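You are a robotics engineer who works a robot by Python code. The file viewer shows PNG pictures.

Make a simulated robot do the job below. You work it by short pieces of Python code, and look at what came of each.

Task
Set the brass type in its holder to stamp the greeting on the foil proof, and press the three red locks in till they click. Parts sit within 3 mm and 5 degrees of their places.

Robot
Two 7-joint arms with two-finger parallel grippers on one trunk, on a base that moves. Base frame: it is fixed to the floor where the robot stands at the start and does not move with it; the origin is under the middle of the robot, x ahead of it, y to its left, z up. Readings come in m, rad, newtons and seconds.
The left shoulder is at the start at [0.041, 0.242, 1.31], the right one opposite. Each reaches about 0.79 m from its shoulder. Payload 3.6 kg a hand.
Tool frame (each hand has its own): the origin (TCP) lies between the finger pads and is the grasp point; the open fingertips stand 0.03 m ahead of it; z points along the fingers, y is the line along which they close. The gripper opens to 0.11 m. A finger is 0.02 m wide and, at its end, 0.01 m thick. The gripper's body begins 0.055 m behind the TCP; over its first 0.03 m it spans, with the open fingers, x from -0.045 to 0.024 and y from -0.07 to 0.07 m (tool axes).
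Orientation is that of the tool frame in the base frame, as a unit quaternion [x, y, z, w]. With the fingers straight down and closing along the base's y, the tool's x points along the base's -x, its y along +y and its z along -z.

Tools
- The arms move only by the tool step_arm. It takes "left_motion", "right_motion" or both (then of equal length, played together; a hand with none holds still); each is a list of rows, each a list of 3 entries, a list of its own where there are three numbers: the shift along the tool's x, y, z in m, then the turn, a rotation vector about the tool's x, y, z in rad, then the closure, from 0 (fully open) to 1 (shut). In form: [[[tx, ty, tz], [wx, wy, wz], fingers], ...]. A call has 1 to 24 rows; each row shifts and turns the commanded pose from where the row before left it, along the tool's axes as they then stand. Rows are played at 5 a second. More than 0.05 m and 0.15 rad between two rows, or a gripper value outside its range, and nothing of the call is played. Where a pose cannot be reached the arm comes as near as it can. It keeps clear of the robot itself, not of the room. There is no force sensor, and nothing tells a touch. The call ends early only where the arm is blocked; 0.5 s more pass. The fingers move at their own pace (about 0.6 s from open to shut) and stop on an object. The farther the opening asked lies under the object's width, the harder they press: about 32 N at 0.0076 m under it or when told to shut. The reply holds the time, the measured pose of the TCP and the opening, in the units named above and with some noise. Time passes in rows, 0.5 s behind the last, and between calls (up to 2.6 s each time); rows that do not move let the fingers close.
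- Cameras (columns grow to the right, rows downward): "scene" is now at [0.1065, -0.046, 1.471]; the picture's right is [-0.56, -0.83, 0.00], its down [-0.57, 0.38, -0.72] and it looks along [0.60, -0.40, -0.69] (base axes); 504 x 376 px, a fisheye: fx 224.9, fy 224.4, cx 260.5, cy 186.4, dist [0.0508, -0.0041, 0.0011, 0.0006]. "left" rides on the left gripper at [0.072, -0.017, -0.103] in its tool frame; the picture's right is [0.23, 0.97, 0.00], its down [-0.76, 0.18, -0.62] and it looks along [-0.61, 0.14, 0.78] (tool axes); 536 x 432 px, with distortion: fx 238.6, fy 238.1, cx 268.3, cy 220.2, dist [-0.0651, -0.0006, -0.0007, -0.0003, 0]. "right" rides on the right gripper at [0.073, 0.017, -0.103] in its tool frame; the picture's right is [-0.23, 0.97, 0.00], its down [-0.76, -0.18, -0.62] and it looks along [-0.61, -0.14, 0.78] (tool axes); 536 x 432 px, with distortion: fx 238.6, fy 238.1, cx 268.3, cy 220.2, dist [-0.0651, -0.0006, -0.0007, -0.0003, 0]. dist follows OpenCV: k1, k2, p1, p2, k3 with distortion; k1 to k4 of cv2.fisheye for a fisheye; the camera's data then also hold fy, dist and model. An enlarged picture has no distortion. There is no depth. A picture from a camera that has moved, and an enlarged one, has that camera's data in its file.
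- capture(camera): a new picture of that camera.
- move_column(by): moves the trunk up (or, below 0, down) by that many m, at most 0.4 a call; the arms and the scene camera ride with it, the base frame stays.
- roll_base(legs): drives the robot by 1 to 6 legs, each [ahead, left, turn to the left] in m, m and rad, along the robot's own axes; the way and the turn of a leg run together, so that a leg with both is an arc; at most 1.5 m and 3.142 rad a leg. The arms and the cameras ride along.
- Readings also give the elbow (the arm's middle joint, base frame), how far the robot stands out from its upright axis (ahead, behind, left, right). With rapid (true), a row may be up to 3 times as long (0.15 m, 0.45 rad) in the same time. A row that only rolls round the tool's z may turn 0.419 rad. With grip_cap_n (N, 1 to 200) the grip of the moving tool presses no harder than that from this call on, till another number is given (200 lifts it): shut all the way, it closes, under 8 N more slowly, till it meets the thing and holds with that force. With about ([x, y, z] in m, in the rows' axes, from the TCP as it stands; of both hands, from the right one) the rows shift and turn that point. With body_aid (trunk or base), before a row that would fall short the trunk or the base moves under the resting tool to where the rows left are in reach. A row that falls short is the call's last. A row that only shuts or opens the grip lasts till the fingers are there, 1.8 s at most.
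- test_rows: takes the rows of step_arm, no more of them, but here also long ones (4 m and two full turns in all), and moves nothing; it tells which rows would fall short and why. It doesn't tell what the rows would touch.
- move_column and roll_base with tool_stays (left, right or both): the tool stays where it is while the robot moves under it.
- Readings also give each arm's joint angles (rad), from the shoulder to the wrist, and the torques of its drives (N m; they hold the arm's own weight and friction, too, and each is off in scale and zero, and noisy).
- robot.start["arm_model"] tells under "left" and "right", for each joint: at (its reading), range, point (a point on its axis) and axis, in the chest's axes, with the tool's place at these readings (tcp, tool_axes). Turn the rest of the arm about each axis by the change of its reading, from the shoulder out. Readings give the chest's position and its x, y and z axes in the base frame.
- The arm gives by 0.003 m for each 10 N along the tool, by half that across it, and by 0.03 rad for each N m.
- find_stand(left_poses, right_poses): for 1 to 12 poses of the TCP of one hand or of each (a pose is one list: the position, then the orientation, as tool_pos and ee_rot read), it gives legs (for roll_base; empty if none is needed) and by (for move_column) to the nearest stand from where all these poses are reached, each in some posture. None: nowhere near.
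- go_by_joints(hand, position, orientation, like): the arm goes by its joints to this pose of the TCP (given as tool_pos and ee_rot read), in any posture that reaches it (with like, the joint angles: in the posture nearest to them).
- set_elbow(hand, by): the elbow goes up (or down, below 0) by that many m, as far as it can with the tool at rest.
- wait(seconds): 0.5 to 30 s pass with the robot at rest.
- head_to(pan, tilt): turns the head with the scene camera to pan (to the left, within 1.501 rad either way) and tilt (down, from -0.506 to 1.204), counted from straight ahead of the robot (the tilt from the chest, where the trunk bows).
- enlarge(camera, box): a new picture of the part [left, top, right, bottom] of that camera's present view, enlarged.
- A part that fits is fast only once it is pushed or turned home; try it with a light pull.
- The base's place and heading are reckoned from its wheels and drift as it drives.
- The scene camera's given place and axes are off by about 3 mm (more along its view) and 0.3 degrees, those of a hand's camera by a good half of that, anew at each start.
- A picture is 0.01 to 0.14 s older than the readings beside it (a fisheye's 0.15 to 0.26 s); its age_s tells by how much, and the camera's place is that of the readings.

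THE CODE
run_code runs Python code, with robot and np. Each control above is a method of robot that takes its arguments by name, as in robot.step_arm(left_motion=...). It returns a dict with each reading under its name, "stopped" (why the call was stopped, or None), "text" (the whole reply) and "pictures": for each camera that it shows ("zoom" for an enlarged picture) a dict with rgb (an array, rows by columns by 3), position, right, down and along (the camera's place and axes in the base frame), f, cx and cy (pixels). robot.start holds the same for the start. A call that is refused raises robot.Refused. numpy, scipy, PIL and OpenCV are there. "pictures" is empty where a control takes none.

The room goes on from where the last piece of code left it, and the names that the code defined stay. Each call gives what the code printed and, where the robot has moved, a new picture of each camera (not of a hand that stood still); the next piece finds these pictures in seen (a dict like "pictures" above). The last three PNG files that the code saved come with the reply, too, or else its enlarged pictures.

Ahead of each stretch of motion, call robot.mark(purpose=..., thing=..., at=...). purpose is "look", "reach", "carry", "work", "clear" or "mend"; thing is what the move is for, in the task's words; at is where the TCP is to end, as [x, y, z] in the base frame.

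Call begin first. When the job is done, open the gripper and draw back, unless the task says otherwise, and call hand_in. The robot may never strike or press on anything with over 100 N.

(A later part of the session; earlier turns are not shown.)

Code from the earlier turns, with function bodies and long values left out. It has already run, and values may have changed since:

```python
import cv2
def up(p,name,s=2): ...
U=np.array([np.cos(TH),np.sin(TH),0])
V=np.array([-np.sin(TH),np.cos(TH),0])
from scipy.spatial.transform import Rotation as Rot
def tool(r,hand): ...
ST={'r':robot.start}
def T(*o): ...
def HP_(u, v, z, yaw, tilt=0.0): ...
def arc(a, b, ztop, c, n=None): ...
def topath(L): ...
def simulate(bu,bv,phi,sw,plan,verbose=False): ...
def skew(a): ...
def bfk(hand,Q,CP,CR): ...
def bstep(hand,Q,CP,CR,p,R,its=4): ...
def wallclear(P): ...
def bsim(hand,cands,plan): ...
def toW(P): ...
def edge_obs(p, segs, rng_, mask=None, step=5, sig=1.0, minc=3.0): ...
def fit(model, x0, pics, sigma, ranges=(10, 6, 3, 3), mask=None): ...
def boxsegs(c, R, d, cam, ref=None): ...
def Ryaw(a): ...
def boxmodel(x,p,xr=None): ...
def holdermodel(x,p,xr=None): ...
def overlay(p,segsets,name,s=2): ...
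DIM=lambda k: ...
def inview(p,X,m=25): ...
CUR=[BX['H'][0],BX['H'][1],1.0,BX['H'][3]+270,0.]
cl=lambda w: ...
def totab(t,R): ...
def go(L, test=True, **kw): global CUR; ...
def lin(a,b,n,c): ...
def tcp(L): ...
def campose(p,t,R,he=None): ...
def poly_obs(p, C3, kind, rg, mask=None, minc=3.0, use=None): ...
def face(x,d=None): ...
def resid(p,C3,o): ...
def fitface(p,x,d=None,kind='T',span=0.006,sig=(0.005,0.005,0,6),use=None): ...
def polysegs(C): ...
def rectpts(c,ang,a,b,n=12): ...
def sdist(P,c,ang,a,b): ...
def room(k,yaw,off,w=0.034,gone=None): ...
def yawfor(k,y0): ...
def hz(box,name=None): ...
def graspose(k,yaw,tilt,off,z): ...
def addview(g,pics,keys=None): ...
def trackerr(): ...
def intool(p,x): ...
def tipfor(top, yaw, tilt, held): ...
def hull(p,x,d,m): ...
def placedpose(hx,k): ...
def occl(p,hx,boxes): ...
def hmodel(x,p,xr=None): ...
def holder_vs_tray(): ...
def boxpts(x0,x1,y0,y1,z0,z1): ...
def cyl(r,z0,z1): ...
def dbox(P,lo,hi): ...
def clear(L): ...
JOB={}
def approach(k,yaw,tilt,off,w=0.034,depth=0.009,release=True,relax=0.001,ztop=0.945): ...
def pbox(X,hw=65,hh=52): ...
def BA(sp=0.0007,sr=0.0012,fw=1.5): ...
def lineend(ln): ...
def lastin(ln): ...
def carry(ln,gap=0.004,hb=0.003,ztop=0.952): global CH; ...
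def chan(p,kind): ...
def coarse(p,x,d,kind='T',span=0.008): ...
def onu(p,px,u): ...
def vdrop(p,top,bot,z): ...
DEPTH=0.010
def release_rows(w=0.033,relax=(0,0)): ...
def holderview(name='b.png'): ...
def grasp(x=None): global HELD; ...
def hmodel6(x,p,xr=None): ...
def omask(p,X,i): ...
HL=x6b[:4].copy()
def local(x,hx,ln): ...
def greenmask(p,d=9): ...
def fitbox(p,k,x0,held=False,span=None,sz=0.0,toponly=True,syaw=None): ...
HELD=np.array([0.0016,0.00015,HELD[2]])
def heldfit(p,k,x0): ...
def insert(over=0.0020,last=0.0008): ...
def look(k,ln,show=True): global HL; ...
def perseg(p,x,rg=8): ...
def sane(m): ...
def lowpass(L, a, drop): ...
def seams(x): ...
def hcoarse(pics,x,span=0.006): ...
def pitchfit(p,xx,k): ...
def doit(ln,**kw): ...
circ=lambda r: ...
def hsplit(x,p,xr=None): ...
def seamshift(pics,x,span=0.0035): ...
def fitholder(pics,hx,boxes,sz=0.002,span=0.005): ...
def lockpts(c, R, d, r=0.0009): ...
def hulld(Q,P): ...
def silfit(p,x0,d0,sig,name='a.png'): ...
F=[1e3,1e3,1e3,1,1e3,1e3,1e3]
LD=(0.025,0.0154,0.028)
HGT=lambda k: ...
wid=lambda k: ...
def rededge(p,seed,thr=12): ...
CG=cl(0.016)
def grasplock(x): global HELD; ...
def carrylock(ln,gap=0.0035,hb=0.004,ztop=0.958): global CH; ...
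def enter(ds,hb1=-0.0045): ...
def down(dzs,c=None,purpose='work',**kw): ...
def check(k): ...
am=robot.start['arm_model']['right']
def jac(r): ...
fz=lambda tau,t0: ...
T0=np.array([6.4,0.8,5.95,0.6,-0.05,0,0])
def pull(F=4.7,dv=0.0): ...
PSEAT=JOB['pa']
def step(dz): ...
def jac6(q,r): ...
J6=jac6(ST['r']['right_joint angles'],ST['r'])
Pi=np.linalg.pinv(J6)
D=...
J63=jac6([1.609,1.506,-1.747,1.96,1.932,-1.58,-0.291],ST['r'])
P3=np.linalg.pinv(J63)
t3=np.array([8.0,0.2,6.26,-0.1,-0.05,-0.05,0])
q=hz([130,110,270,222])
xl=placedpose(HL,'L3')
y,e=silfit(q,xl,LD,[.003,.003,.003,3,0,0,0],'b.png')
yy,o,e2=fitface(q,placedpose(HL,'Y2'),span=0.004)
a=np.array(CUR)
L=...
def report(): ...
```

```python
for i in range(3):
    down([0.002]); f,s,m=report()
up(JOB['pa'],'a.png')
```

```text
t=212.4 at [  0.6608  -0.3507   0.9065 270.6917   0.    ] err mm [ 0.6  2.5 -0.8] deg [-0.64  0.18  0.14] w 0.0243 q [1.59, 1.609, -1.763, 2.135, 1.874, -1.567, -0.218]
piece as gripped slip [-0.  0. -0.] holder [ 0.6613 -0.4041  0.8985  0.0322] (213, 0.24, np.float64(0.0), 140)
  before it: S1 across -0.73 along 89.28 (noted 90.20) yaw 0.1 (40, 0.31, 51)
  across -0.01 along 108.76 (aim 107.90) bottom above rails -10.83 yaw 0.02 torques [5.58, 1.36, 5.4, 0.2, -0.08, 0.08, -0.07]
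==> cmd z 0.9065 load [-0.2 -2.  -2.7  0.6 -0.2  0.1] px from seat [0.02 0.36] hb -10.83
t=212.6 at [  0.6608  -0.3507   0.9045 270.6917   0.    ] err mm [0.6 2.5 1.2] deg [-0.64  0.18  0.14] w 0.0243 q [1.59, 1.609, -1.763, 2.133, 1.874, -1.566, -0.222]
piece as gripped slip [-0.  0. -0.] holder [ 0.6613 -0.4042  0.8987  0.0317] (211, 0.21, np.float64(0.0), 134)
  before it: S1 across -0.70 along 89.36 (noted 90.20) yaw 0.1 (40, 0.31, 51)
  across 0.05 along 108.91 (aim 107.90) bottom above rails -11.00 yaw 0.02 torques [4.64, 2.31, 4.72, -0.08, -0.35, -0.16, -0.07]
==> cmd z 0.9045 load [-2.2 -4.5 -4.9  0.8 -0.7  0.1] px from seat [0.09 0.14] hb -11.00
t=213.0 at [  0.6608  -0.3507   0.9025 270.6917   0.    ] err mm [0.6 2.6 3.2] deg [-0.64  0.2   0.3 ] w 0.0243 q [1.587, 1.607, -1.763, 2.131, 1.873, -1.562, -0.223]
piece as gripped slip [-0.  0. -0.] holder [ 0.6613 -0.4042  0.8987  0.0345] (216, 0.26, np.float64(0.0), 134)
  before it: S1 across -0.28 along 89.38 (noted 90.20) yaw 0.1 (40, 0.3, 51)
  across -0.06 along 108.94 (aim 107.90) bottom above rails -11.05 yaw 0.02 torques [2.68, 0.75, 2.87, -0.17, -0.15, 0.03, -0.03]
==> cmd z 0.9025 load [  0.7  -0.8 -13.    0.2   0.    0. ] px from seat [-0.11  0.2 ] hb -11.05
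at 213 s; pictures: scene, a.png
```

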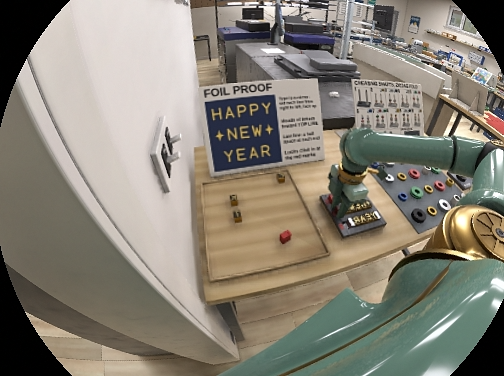

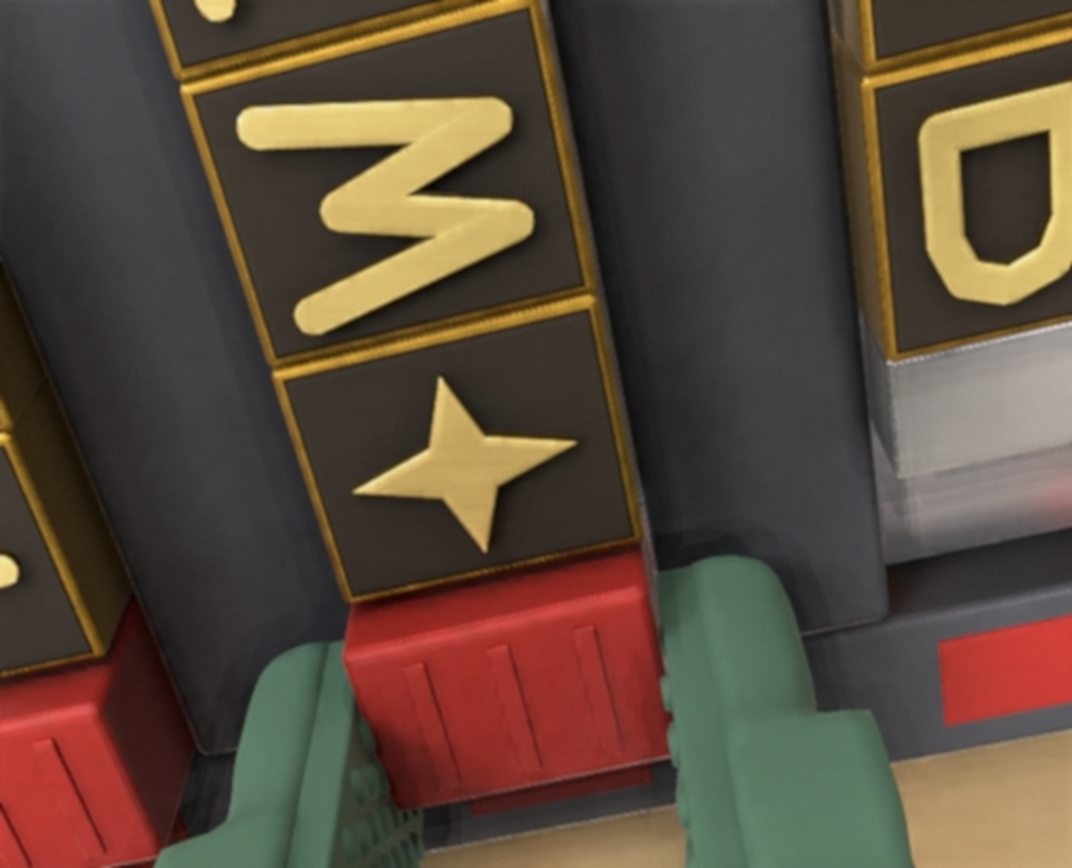

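```python
for dz in (0.005,0.003,0.003):
    down([dz/2,dz/2]); f,s,m=report()
    if m['hb']<-0.0118: break
up(JOB['pa'],'a.png'); holderview()
```

```text
t=213.7 at [  0.6608  -0.3507   0.8975 270.6917   0.    ] err mm [0.5 2.6 8.2] deg [-0.64  0.13  0.39] w 0.0244 q [1.583, 1.607, -1.761, 2.131, 1.866, -1.559, -0.223]
piece as gripped slip [ 0. -0.  0.] holder [ 0.6612 -0.4041  0.8987  0.0224] (209, 0.16, np.float64(0.0), 142)
  before it: S1 across -0.67 along 89.33 (noted 90.20) yaw 0.1 (40, 0.3, 51)
  across 0.00 along 108.89 (aim 107.90) bottom above rails -10.97 yaw 0.03 torques [-0.43, 0.78, -0.48, 0.86, 0.53, 0.38, -0.07]
==> cmd z 0.8975 load [ -4.5  -0.4 -22.4   0.6  -0.7   0.1] px from seat [-0.39 -0.23] hb -10.97
t=214.4 at [  0.6608  -0.3507   0.8945 270.6917   0.    ] err mm [-0.6  1.7 11.7] deg [-0.57  0.04  0.32] w 0.0247 q [1.581, 1.606, -1.761, 2.131, 1.861, -1.557, -0.223]
piece as gripped slip [0. 0. 0.] holder [ 0.66   -0.4042  0.8995  0.2564] (194, 0.28, np.float64(-0.05), 120)
  before it: S1 across -0.33 along 89.14 (noted 90.20) yaw -0.2 (40, 0.23, 53)
  across 0.35 along 108.21 (aim 107.90) bottom above rails -11.35 yaw -0.13 torques [-1.56, -0.18, -1.37, 0.07, 0.23, 0.54, -0.01]
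==> cmd z 0.8945 load [ -0.4   1.3 -29.1   0.3  -0.2   0. ] px from seat [-0.49  0.84] hb -11.35
t=215.0 at [  0.6608  -0.3507   0.8915 270.6917   0.    ] err mm [-1.4  1.6 12.4] deg [-0.41 -0.2   0.43] w 0.0247 q [1.576, 1.604, -1.765, 2.129, 1.854, -1.548, -0.225]
piece as gripped slip [-0.  0.  0.] holder [ 0.6594 -0.4047  0.8997  0.3006] (197, 0.22, np.float64(0.0), 95)
  before it: S1 across -0.64 along 88.91 (noted 90.20) yaw -0.1 (40, 0.3, 52)
  across 0.10 along 108.62 (aim 107.90) bottom above rails -13.74 yaw -0.02 torques [-1.17, 0.01, -1.4, -0.03, 0.42, 0.22, -0.02]
==> cmd z 0.8915 load [ -0.1   0.8 -26.6   0.2   0.3   0. ] px from seat [0.02 1.29] hb -13.74
at 215 s; pictures: scene, right, a.png, b.png
```

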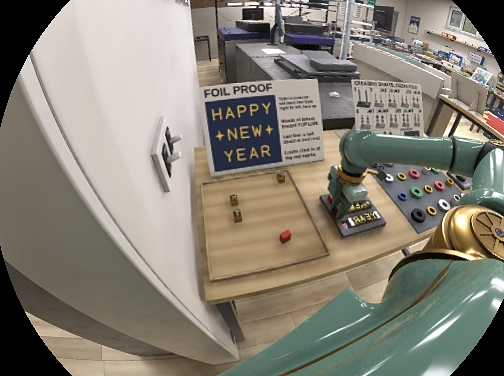

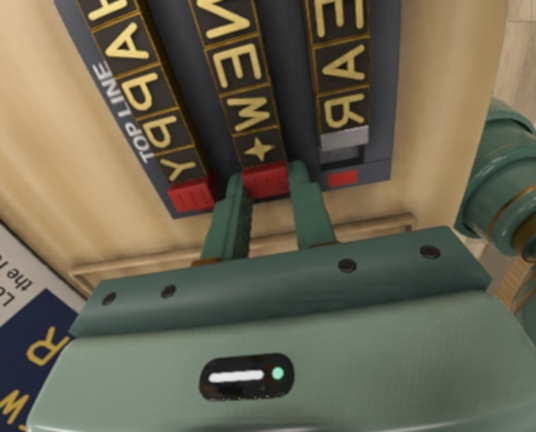

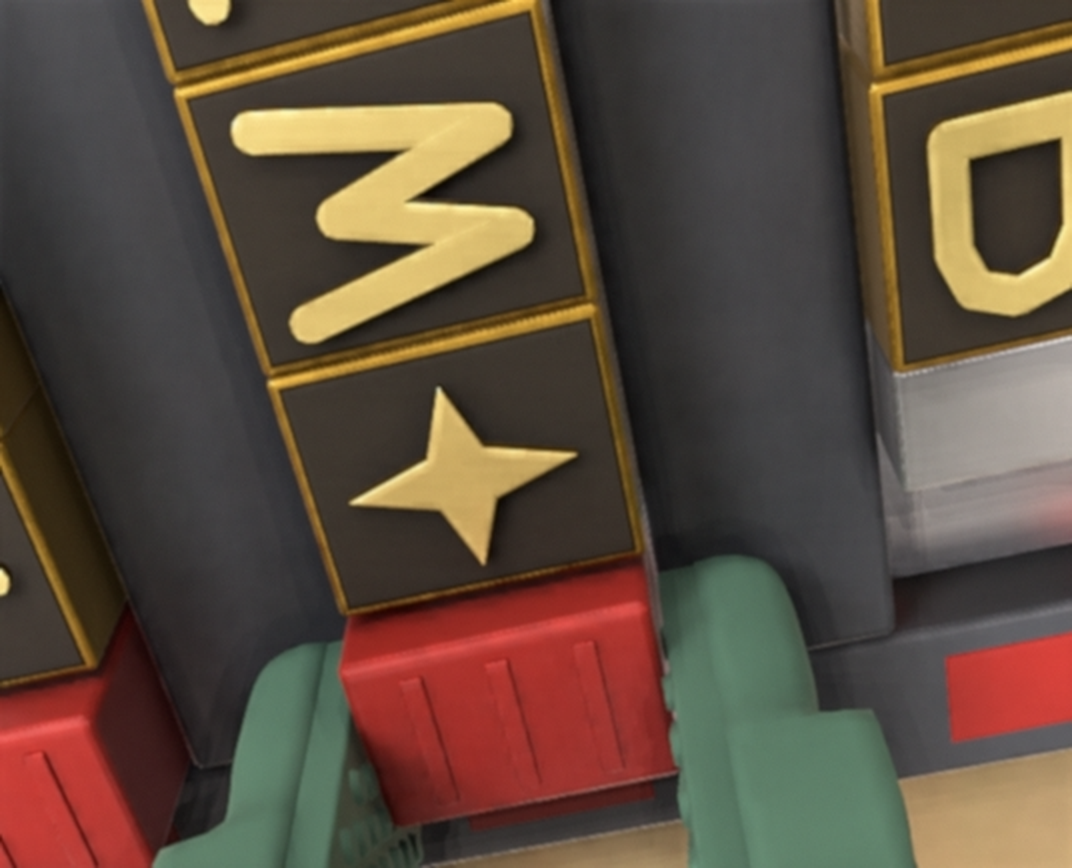

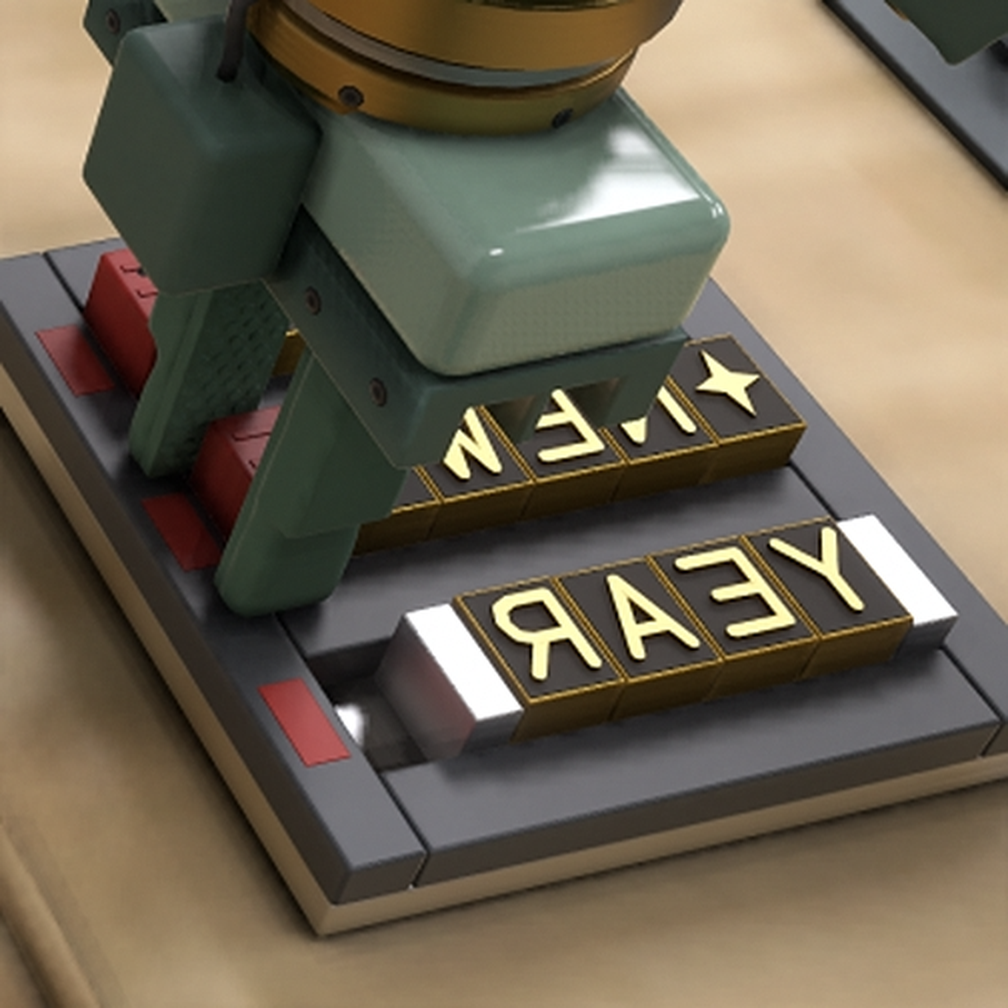

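```python
d=0.9036-CUR[2]
r=down([-d*0.45,-d*0.33,-d*0.22]); f,s,m=report(); P0=JOB['pa']
r=down([0,-0.0015,-0.0015,-0.0015],grip_cap_n=4); f,s,m=report()
up(P0,'a.png'); up(JOB['pa'],'b.png'); holderview('c.png')
```

```text
t=215.8 at [  0.6608  -0.3507   0.9036 270.6917   0.    ] err mm [-1.4  1.6  0.3] deg [-0.41  0.11  0.23] w 0.0241 q [1.574, 1.607, -1.759, 2.135, 1.861, -1.552, -0.225]
piece as gripped slip [-0.  0.  0.] holder [ 0.6594 -0.4046  0.8997  0.3626] (197, 0.25, np.float64(-0.05), 113)
  before it: S1 across -0.09 along 88.82 (noted 90.20) yaw -0.2 (40, 0.27, 55)
  across 0.24 along 108.35 (aim 107.90) bottom above rails -13.84 yaw -0.08 torques [6.54, 3.33, 6.76, 0.22, -0.34, -0.39, 0.03]
==> cmd z 0.9036 load [-4.6 -6.1  4.3  0.9 -1.1 -0. ] px from seat [9.05 1.07] hb -13.84
t=216.9 at [  0.6608  -0.3507   0.9081 270.6917   0.    ] err mm [-1.8 -0.3 -1.1] deg [-0.41  0.27  0.22] w 0.0252 q [1.58, 1.613, -1.749, 2.136, 1.874, -1.567, -0.225]
piece as gripped slip [-0.  0.  0.] holder [ 0.659  -0.4061  0.899  -0.0221] (228, 0.27, np.float64(0.05), 151)
  before it: S1 across -0.28 along 89.37 (noted 90.20) yaw 0.2 (40, 0.31, 52)
  across -0.14 along 108.03 (aim 107.90) bottom above rails -10.01 yaw 0.31 torques [6.66, 1.96, 5.92, 0.87, -0.2, -0.09, 0.03]
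==> cmd z 0.9081 load [-3.9 -2.3  1.6  0.4 -1.  -0. ] px from seat [2.65 4.44] hb -10.01
at 217 s; pictures: scene, right, a.png, b.png, c.png
```

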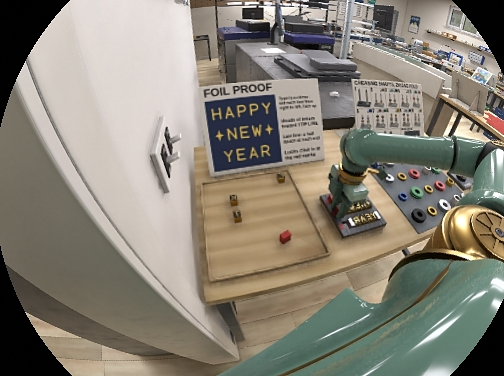

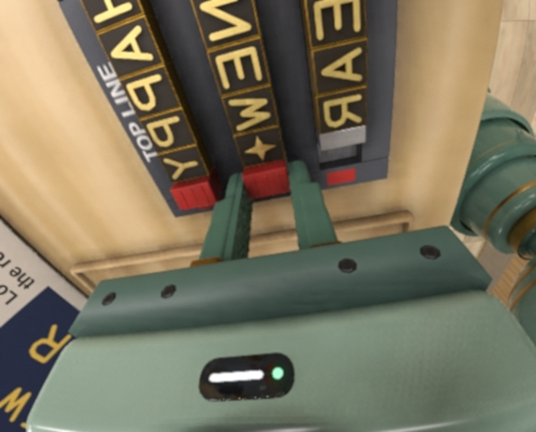

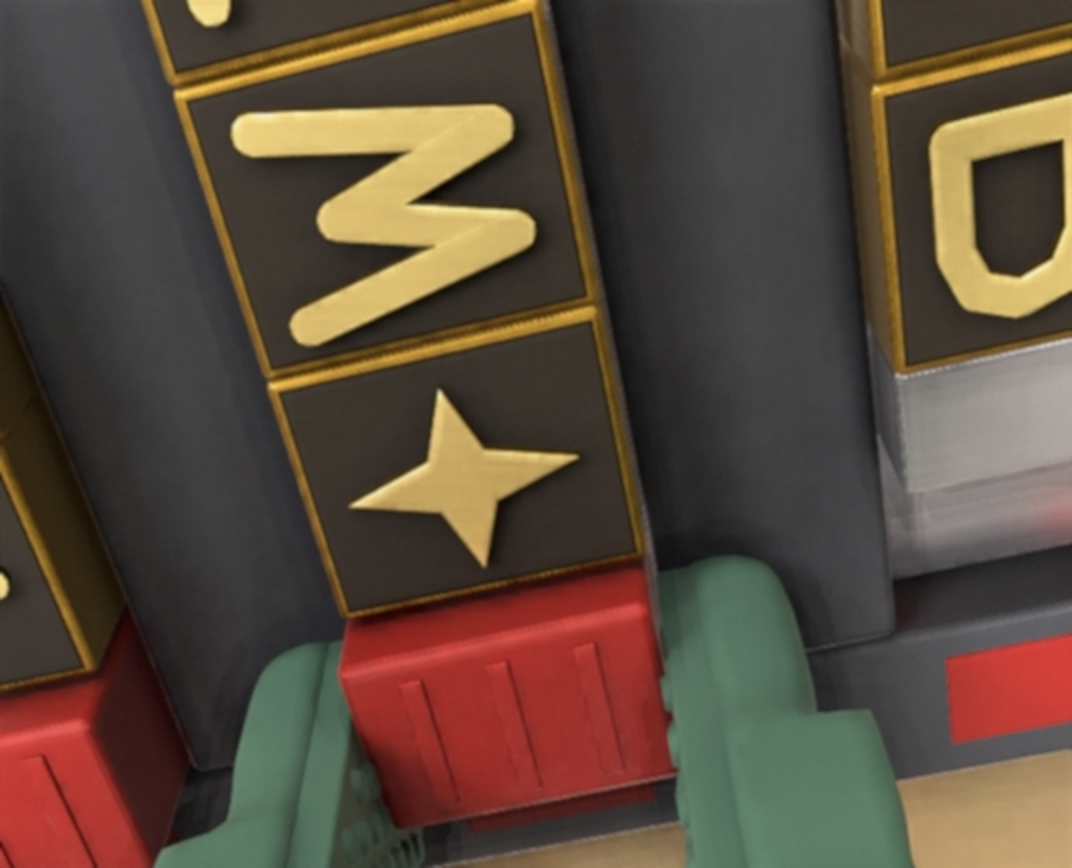

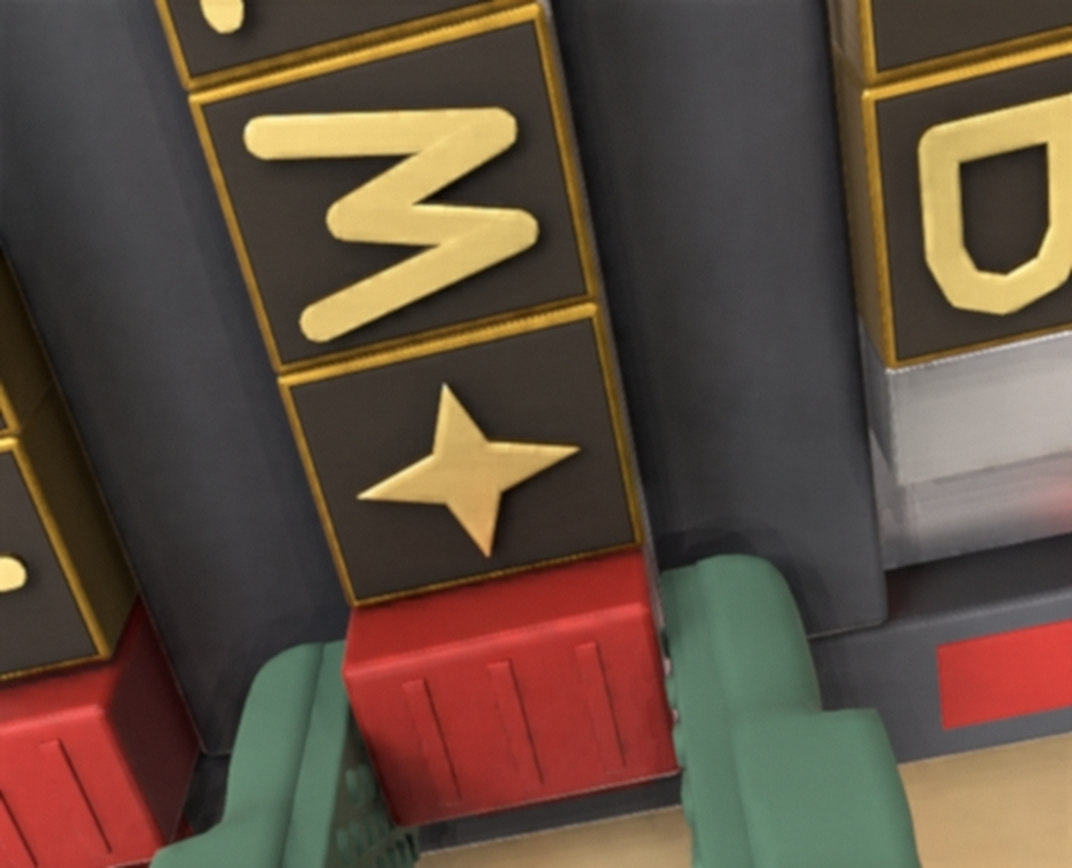

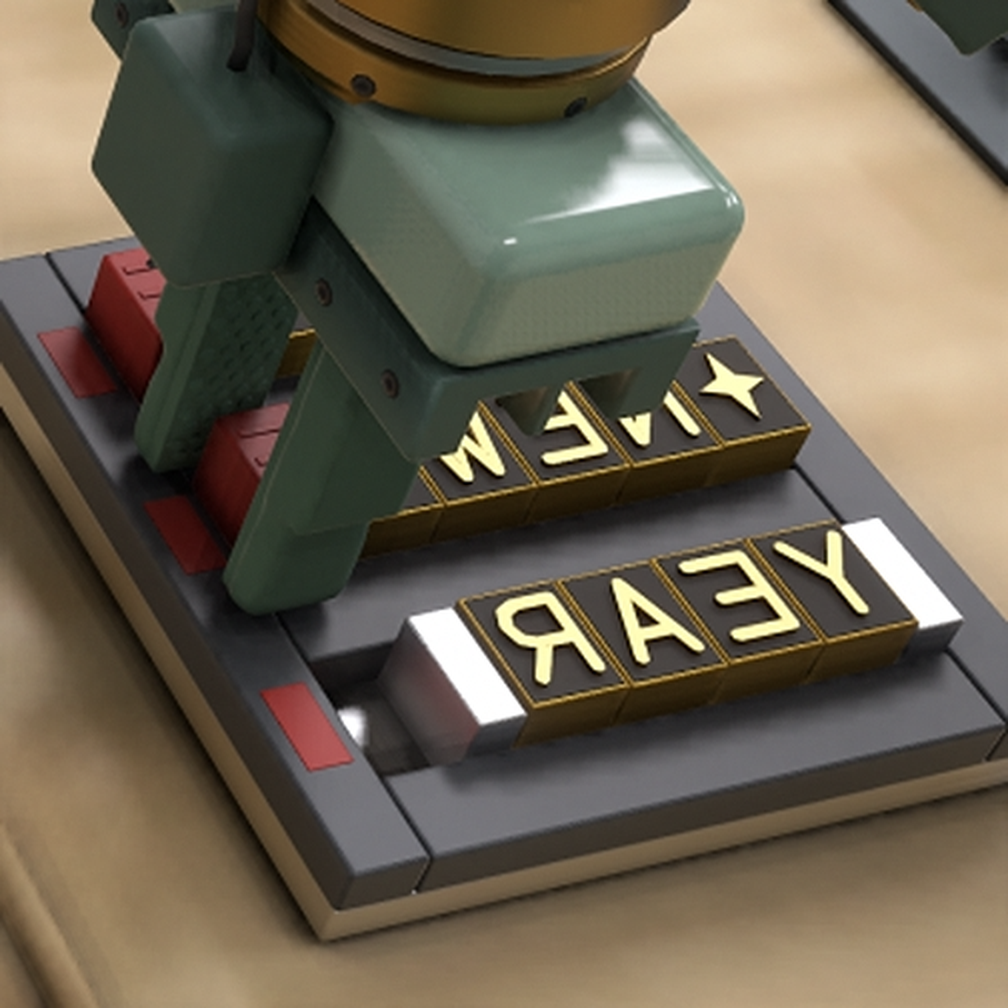

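```python
HELD[2]-=0.0028; HELD[0]-=0.0002
a=np.array(CUR)
L=[(0.6610,-0.3505,0.9115,a[3],0,CG),(0.6610,-0.3506,0.9152,a[3],0,CG),(0.6609,-0.3507,0.9140,a[3],0,CG),(0.6609,-0.3506,0.9115,a[3],0,CG),(0.6609,-0.3504,0.9085,a[3],0,CG)]
robot.mark(purpose='mend',thing='red lock',at=tcp(L[-1])); r=go(L,grip_cap_n=200); f,s,m=report()
if m['hb']<-0.003 and f[2]>-5:
    a=np.array(CUR)
    L=[(a[0],a[1]+dv,z,a[3],0,CG) for dv,z in ((0.0002,0.9055),(0.0004,0.9025),(0.0005,0.8995),(0.0005,0.8970))]
    robot.mark(purpose='work',thing='red lock',at=tcp(L[-1])); r=go(L); f,s,m=report()
up(JOB['pa'],'a.png')
```

```text
t=218.3 at [  0.6609  -0.3504   0.9085 270.6917   0.    ] err mm [ 0.   1.9 -1. ] deg [-0.41  0.27  0.22] w 0.0243 q [1.576, 1.613, -1.742, 2.138, 1.876, -1.571, -0.222]
piece as gripped slip [-0. -0. -0.] holder [ 0.6608 -0.4041  0.8985  0.0288] (200, 0.19, np.float64(0.0), 147)
  before it: S1 across -0.70 along 89.37 (noted 90.20) yaw 0.1 (40, 0.3, 52)
  across 0.04 along 108.70 (aim 107.90) bottom above rails -6.26 yaw 0.25 torques [5.86, 1.06, 5.72, 0.37, -0.14, 0.07, -0.06]
==> cmd z 0.9085 load [-0.  -1.1 -1.9  0.3 -0.2  0.1] px from seat [ 1.26 -0.74] hb -6.26
t=219.3 at [  0.6609  -0.3499   0.897  270.6917   0.    ] err mm [0.2 2.  7.3] deg [-0.41  0.11  0.23] w 0.0243 q [1.562, 1.604, -1.747, 2.128, 1.864, -1.552, -0.229]
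piece as gripped slip [-0. -0. -0.] holder [ 0.6611 -0.4037  0.8996  0.0365] (201, 0.31, np.float64(0.0), 138)
  before it: S1 across -0.31 along 89.31 (noted 90.20) yaw 0.2 (40, 0.33, 50)
  across -0.13 along 108.90 (aim 107.90) bottom above rails -10.51 yaw 0.25 torques [1.01, 0.06, 1.31, 0.68, 0.08, 0.87, -0.09]
==> cmd z 0.8970 load [ -1.6   1.1 -21.    0.7  -0.9   0.1] px from seat [-0.12  5.94] hb -10.51
at 219 s; pictures: scene, right, a.png
```

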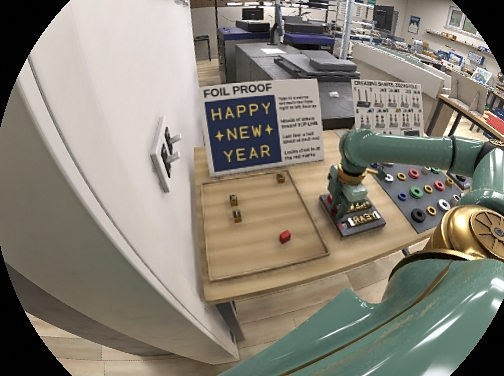

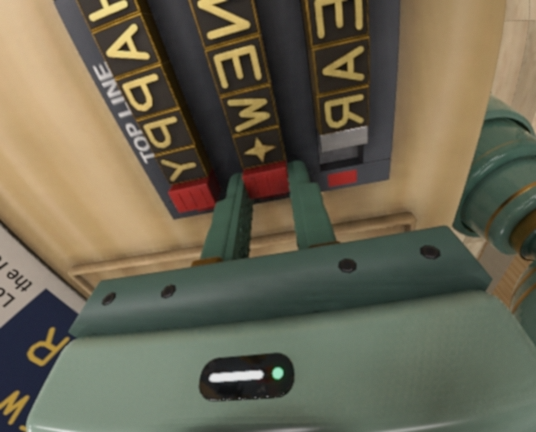

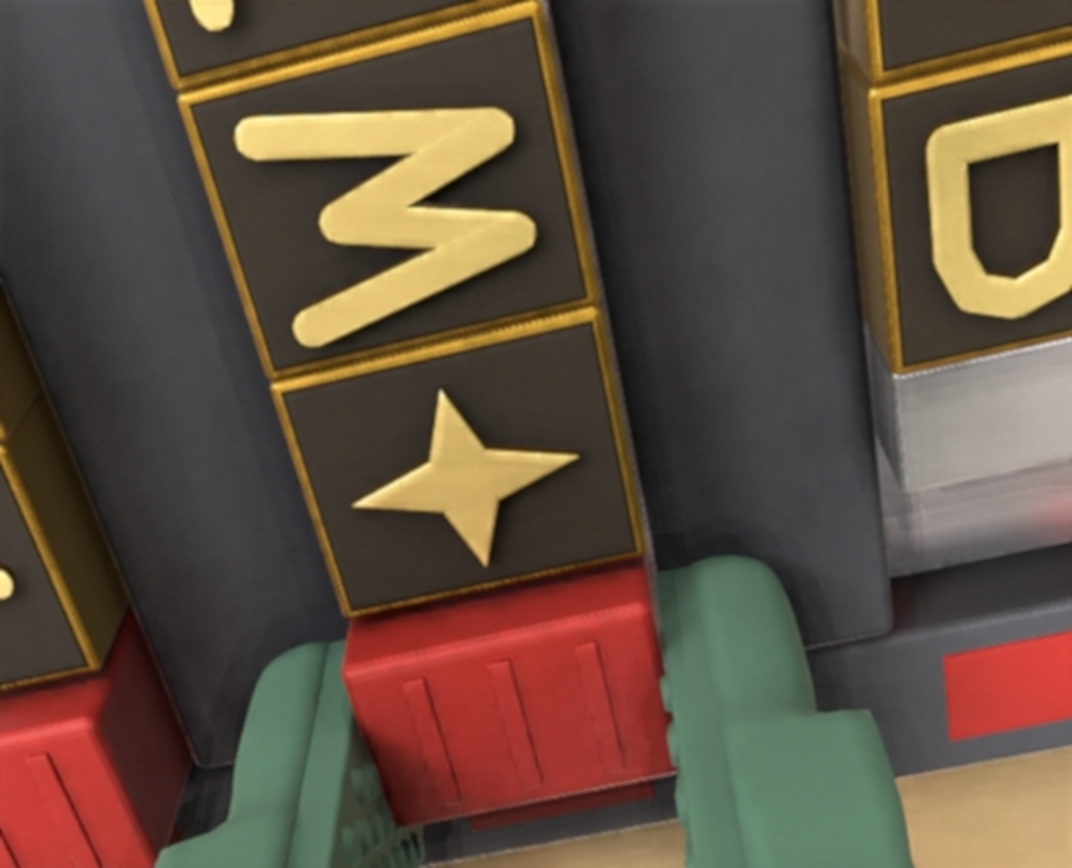

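```python
d=0.9025-CUR[2]
r=down([-d*0.55,-d*0.45]); f,s,m=report()
r=down([0,0,0,0],grip_cap_n=2); f,s,m=report(); P0=JOB['pa']
r=down([-0.0015,-0.0015,-0.0015,-0.0015]); f,s,m=report()
up(P0,'a.png'); up(JOB['pa'],'b.png')
```

```text
t=219.9 at [  0.6609  -0.3499   0.9025 270.6917   0.    ] err mm [0.2 2.  1.8] deg [-0.41  0.11  0.23] w 0.0243 q [1.562, 1.607, -1.744, 2.133, 1.866, -1.555, -0.225]
piece as gripped slip [-0. -0. -0.] holder [ 0.6611 -0.4037  0.8996  0.0338] (202, 0.3, np.float64(0.0), 156)
  before it: S1 across -0.32 along 89.33 (noted 90.20) yaw 0.2 (40, 0.31, 49)
  across -0.10 along 108.90 (aim 107.90) bottom above rails -10.51 yaw 0.25 torques [4.66, 1.21, 4.89, 1.05, 0.02, 0.56, -0.09]
==> cmd z 0.9025 load [-3.4 -1.1 -6.   0.9 -1.2  0.1] px from seat [-0.02  5.93] hb -10.51
t=220.8 at [  0.6609  -0.3499   0.9025 270.6917   0.    ] err mm [0.7 1.2 0.8] deg [-0.48 -0.05  0.25] w 0.0252 q [1.56, 1.604, -1.744, 2.133, 1.862, -1.555, -0.222]
piece as gripped slip [ 0.  0. -0.] holder [ 0.6616 -0.4047  0.8993  0.0378] (207, 0.29, np.float64(-0.05), 138)
  before it: S1 across -0.26 along 89.35 (noted 90.20) yaw 0.1 (40, 0.32, 51)
  across -0.04 along 109.21 (aim 107.90) bottom above rails -11.22 yaw 0.17 torques [5.43, 1.31, 5.04, 0.57, -0.13, 0.11, 0.02]
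==> cmd z 0.9025 load [-1.8 -1.2 -3.5  0.4 -0.6 -0. ] px from seat [-6.65  0.18] hb -11.22
t=221.9 at [  0.6609  -0.3499   0.9085 270.6917   0.    ] err mm [-0.8  2.  -0.3] deg [-0.48 -0.07  0.09] w 0.0252 q [1.566, 1.607, -1.733, 2.136, 1.876, -1.571, -0.215]
piece as gripped slip [-0.  0.  0.] holder [ 0.6597 -0.4037  0.8997  0.3277] (195, 0.17, np.float64(-0.05), 128)
  before it: S1 across -0.05 along 88.90 (noted 90.20) yaw -0.2 (40, 0.3, 53)
  across 0.55 along 108.89 (aim 107.90) bottom above rails -6.73 yaw -0.12 torques [7.23, 1.12, 6.46, 0.54, -0.13, -0.03, 0.01]
==> cmd z 0.9085 load [-0.2 -0.8  2.4  0.1 -0.1 -0. ] px from seat [ 1.89 -5.51] hb -6.73
at 222 s; pictures: scene, right, a.png, b.png
```

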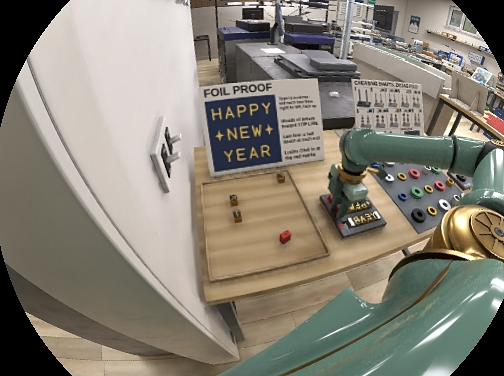

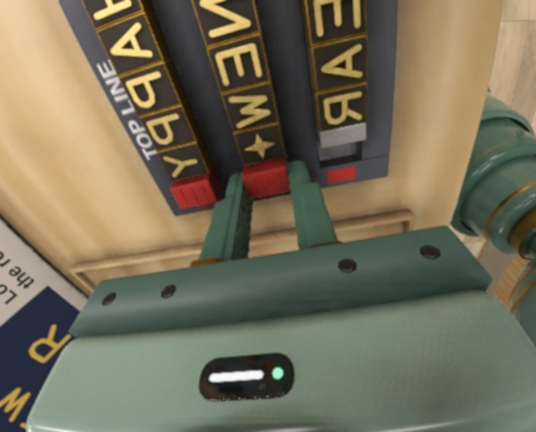

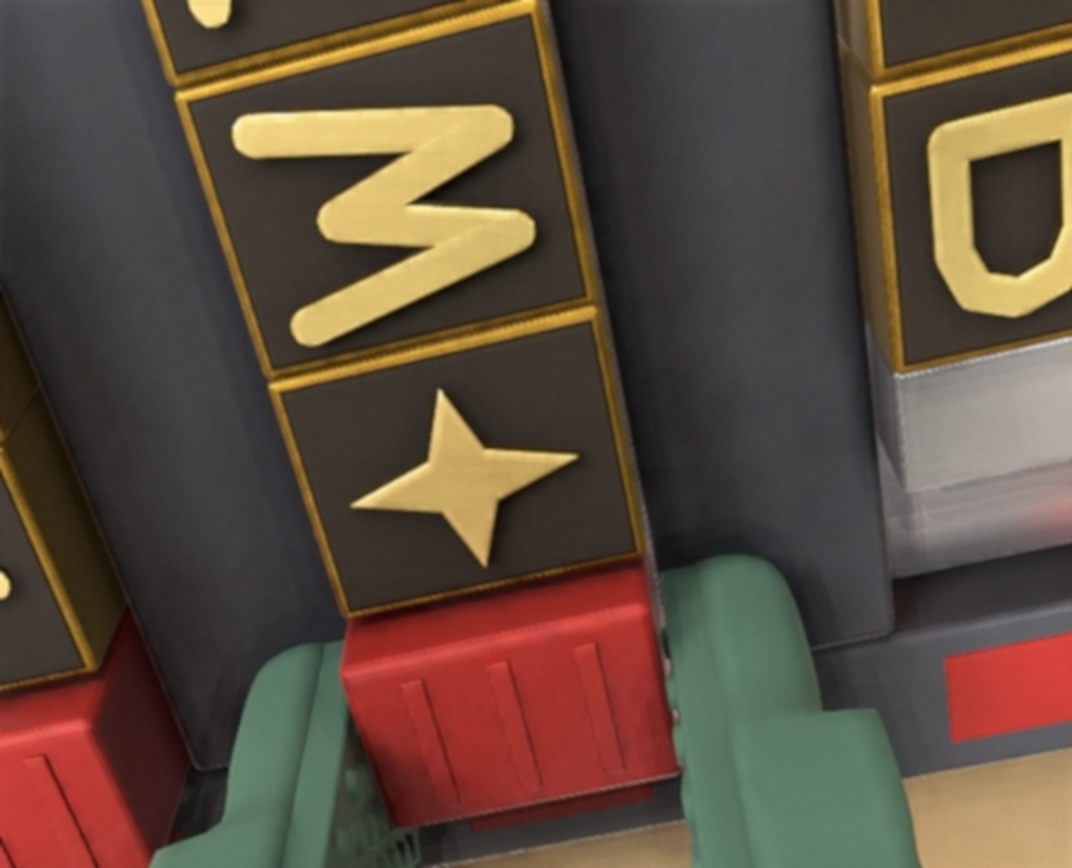

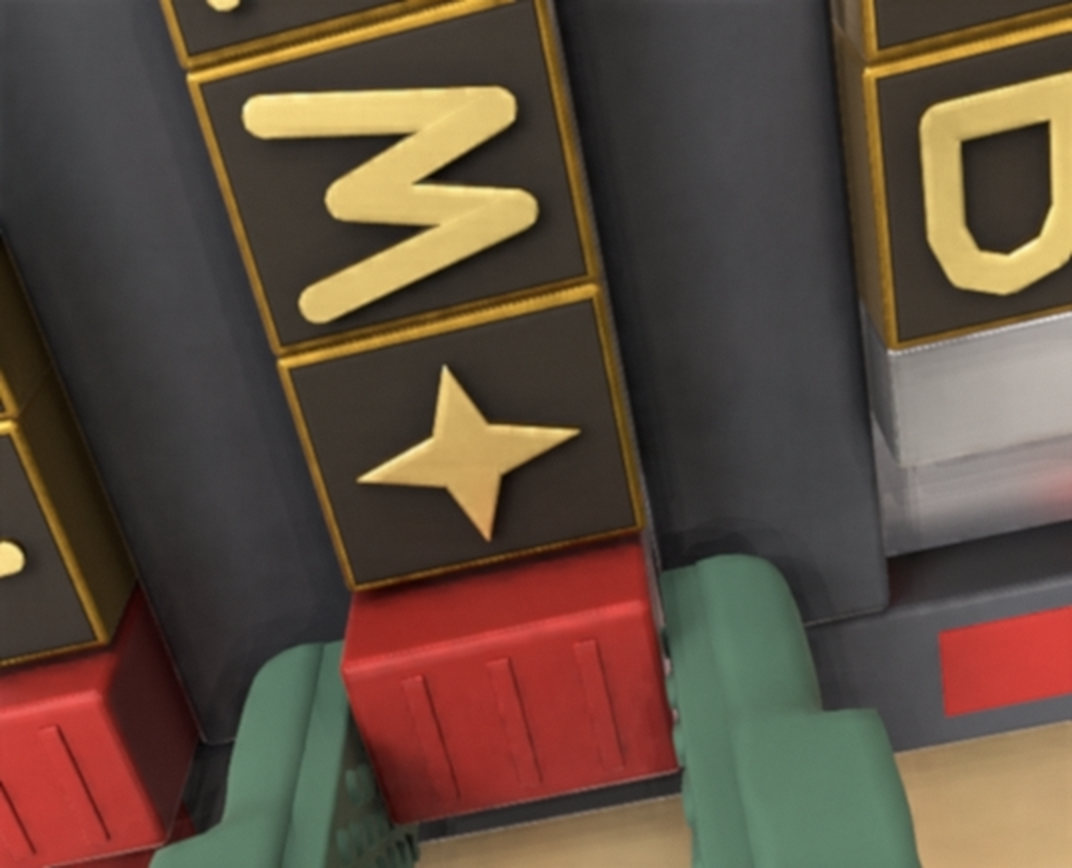

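```python
a=np.array(CUR); y=a[3]
L=[(0.6610,-0.3503,0.9115,y,0,CG),(0.6610,-0.3505,0.9150,y,0,CG),(0.6609,-0.3506,0.9140,y,0,CG),(0.6609,-0.3505,0.9110,y,0,CG),(0.6609,-0.3503,0.9070,y,0,CG),(0.6609,-0.3500,0.9030,y,0,CG),(0.6609,-0.3500,0.9015,y,0,CG)]
robot.mark(purpose='mend',thing='red lock',at=tcp(L[-1])); r=go(L,grip_cap_n=200); f,s,m=report()
assert m['hb']<-0.0095
L=[(0.6609,-0.3500,0.9030,y,0,cl(0.032)),(0.6609,-0.3503,0.9120,y,0,cl(0.032)),(0.6609,-0.3507,0.9215,y,0,cl(0.032)),(0.6609,-0.3510,0.9225,y,0,cl(0.032)),(0.6609,-0.3510,0.9225,y,0,1.0)]
robot.mark(purpose='reach',thing='red lock',at=tcp(L[-1])); r=go(L[:1]); r=go(L[1:])
print(np.round(Pi@(np.array(r['right_joint torques'])-T0),1))
PA=hz([200,105,340,225]); up(PA,'a.png'); SA=holderview()
```

```text
t=223.6 at [  0.6609  -0.35     0.9015 270.6917   0.    ] err mm [-1.4  1.5  3.2] deg [-0.48 -0.07  0.09] w 0.0242 q [1.552, 1.602, -1.735, 2.131, 1.864, -1.557, -0.22]
piece as gripped slip [-0.  0.  0.] holder [ 0.6596 -0.4037  0.8996  0.5303] (200, 0.38, np.float64(-0.1), 123)
  before it: S1 across -0.13 along 89.15 (noted 90.20) yaw -0.3 (40, 0.24, 55)
  across 0.27 along 108.39 (aim 107.90) bottom above rails -10.13 yaw -0.32 torques [4.49, 0.91, 4.62, 0.85, -0.18, 0.2, 0.03]
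==> cmd z 0.9015 load [-2.5  0.1 -6.4  0.1 -0.9 -0. ] px from seat [1.9 4.2] hb -10.13
t=224.3 at [  0.6609  -0.35     0.903  270.6917   0.    ] err mm [0.6 0.6 0.9] deg [-0.48 -0.07  0.09] w 0.0323 q [1.55, 1.602, -1.735, 2.131, 1.862, -1.555, -0.22]
t=225.7 at [  0.6609  -0.351    0.9225 270.6917   0.    ] err mm [ 0.5  1.2 -1.2] deg [-0.48 -0.07  0.09] w 0.0000 q [1.571, 1.618, -1.691, 2.145, 1.925, -1.627, -0.202]
[-1.6 -1.3 -0.5  0.3 -0.4  0. ]
at 226 s; pictures: scene, right, a.png, b.png
```

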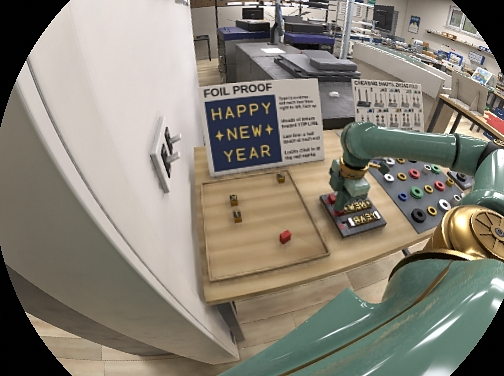

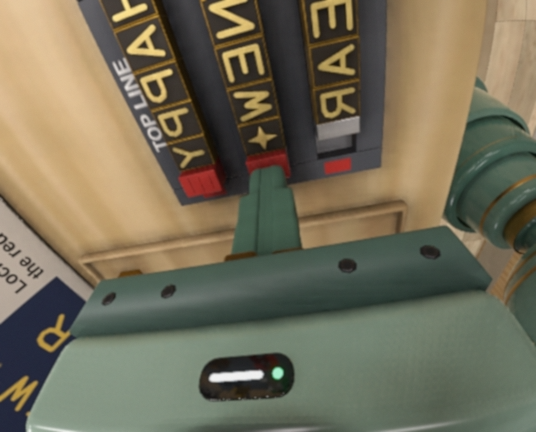

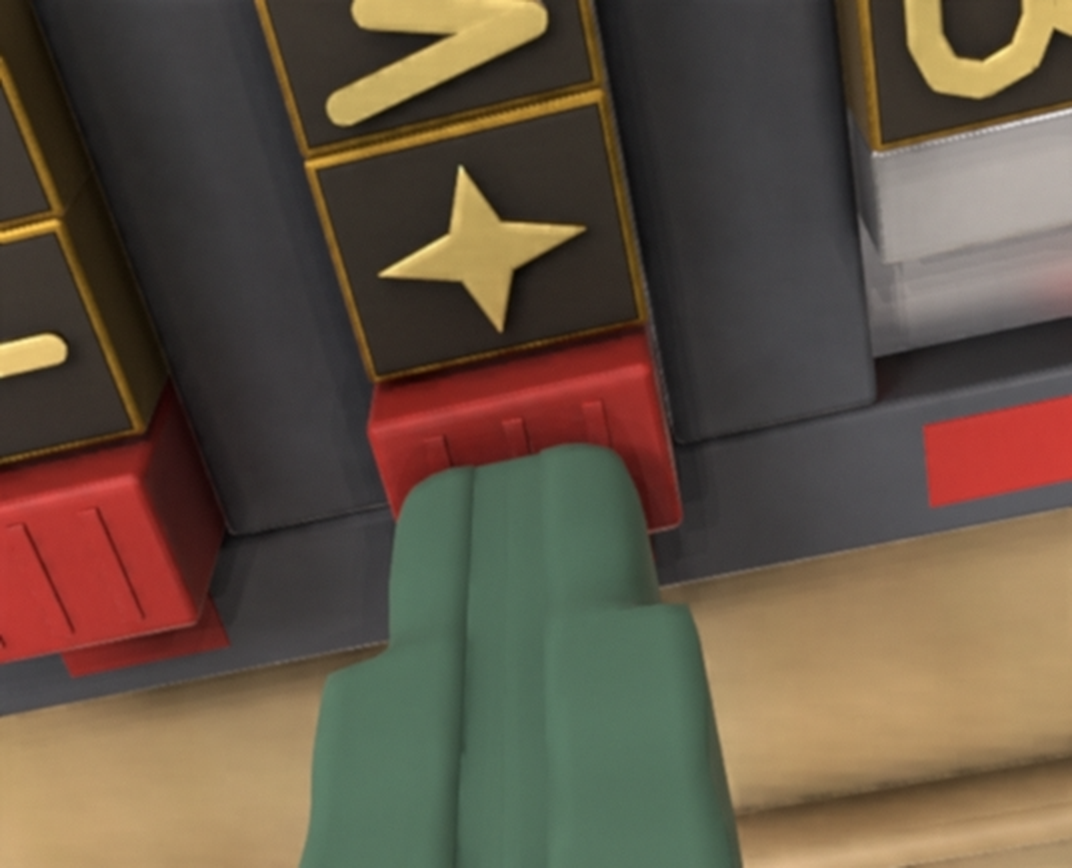

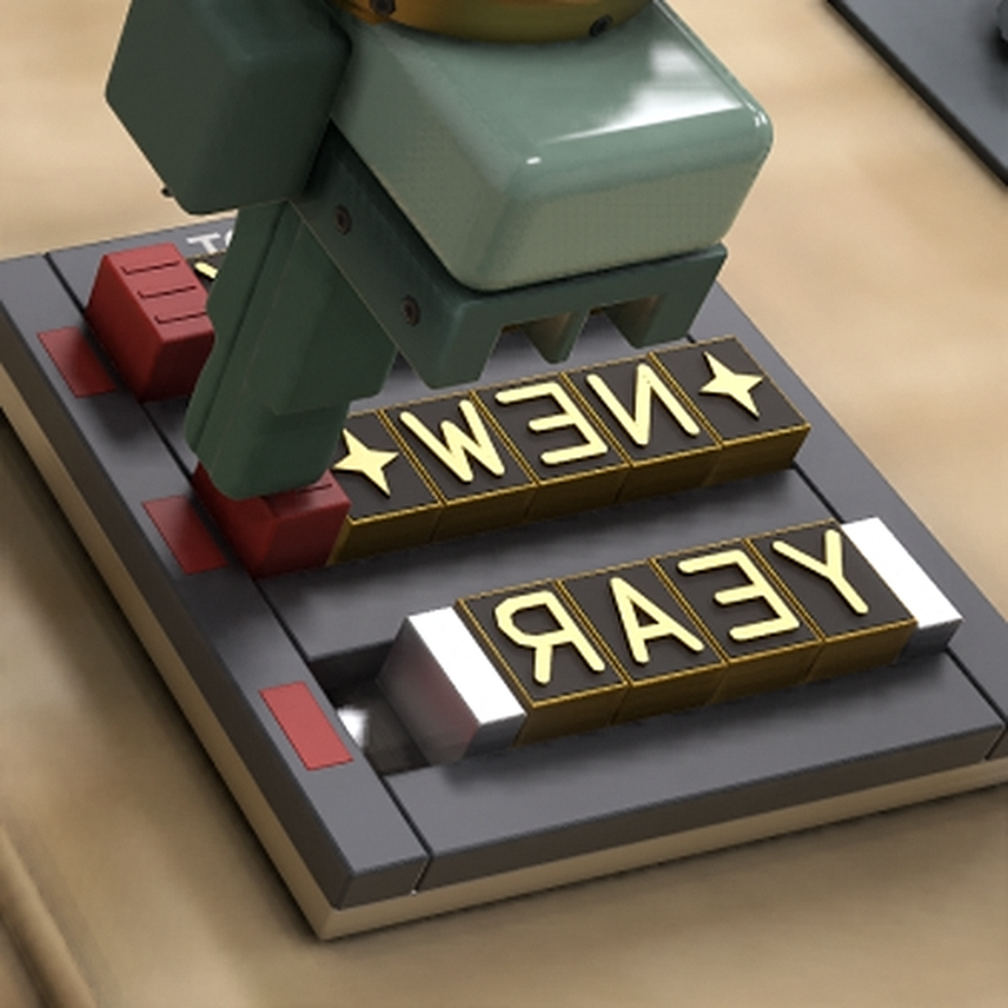

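```python
CS=1.0
def rep2():
    r=ST['r']; f=np.round(Pi@(np.array(r['right_joint torques'])-T0),1); p=hz([200,105,340,225])
    x,o,e=fitface(p,placedpose(np.r_[0.6605,-0.4045,0.899,0.03],lastin(JOB['ln'])),kind='R',span=0.004,sig=(0.005,0.005,0.005,6))
    print('==> cmd z %.4f'%CUR[2],'load',f,'tip z %.4f'%totab(*tool(r,'right'))[2],'last sort in tool',np.round(intool(p,x)*1e3,2),e); return p
a=np.array(CUR)
L=[(a[0],-0.3522,z,a[3],0,CS) for z in (0.9185,0.9160,0.9125)]
robot.mark(purpose='work',thing='red lock',at=tcp((a[0],-0.3522,0.899,a[3],0))); go(L); p1=rep2()
down([0.003,0.003,0.002],c=CS); p2=rep2()
down([0.003,0.0025],c=CS); p3=rep2()
up(p1,'a.png'); up(p3,'b.png'); SB=holderview('c.png')
```

```text
t=226.5 at [  0.6609  -0.3522   0.9125 270.6917   0.    ] err mm [-0.7  3.   7.5] deg [-0.48 -0.13  0.34] w 0.0000 q [1.562, 1.62, -1.693, 2.145, 1.909, -1.611, -0.208]
==> cmd z 0.9125 load [ -2.5  -0.3 -23.6   0.3  -0.5   0. ] tip z 0.9200 last sort in tool [22.99  0.74 41.97] (40, 0.03, 51)
t=227.3 at [  0.6609  -0.3522   0.9045 270.6917   0.    ] err mm [-0.7  3.1 15.4] deg [-0.48 -0.11  0.5 ] w 0.0000 q [1.557, 1.616, -1.691, 2.138, 1.908, -1.607, -0.213]
==> cmd z 0.9045 load [  1.3  -0.  -44.3   0.4  -0.2   0.1] tip z 0.9199 last sort in tool [22.99  0.79 41.94] (40, 0.03, 51)
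clock: 228.2
left_tool_pos: [0.418, 0.356, 0.999]
left_ee_rot: [-0.059, 0.998, 0.0, -0.001]
left_grip_width: 0.11
left_joint angles: [0.876, 1.82, -0.942, 2.346, 2.047, -1.576, 1.052]
left_joint torques: [4.26, 8.28, 5.66, -0.22, -0.04, 0.0, -0.09]
left_elbow: [0.1551, 0.4543, 1.2616]
right_tool_pos: [0.5676, -0.4898, 0.9508]
right_ee_rot: [-0.624, 0.781, -0.005, 0.001]
right_grip_width: 0.0
right_joint angles: [1.552, 1.616, -1.677, 2.142, 1.911, -1.62, -0.204]
right_joint torques: [4.35, 0.84, 4.15, 0.62, 0.18, 0.2, 0.01]
right_elbow: [0.3268, -0.6402, 1.2062]
right joints allow a turn about the tool's z of: [3.142, -2.793]
trunk travel left (down, up): [-0.326, 0.437]
robot x, y, heading: [0.1792, -0.0942, 0.12]
stands out: [0.396, 0.306, 0.62, 0.618]
chest position: [0.2261, -0.0909, 1.2133]
chest axes: [[0.985, 0.1189, -0.1247], [-0.1199, 0.9928, -0.0004], [0.1237, 0.0153, 0.9922]]
head pan, tilt: [-0.588, 0.763]
stopped in row 2 (right hand): the arm was blocked; the commanded pose is now the measured one
Traceback (most recent call last):
  File "code141", line 10, in <module>
    down([0.003,0.0025],c=CS); p3=rep2()
    ~~~~^^^^^^^^^^^^^^^^^^^^^
  File "code117", line 3, in down
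    robot.mark(purpose=purpose,thing='red lock',at=tcp(L[-1])); return go(L,**kw)
                                                                       ~~^^^^^^^^
  File "code29", line 21, in go
    if r['stopped'] or 'short' in r['text']: print(r['text']); raise RuntimeError('stopped')
                                                               ^^^^^^^^^^^^^^^^^^^^^^^^^^^^^
RuntimeError: stopped
at 228 s; pictures: scene, 714_zoom.png, 717_zoom.png
```

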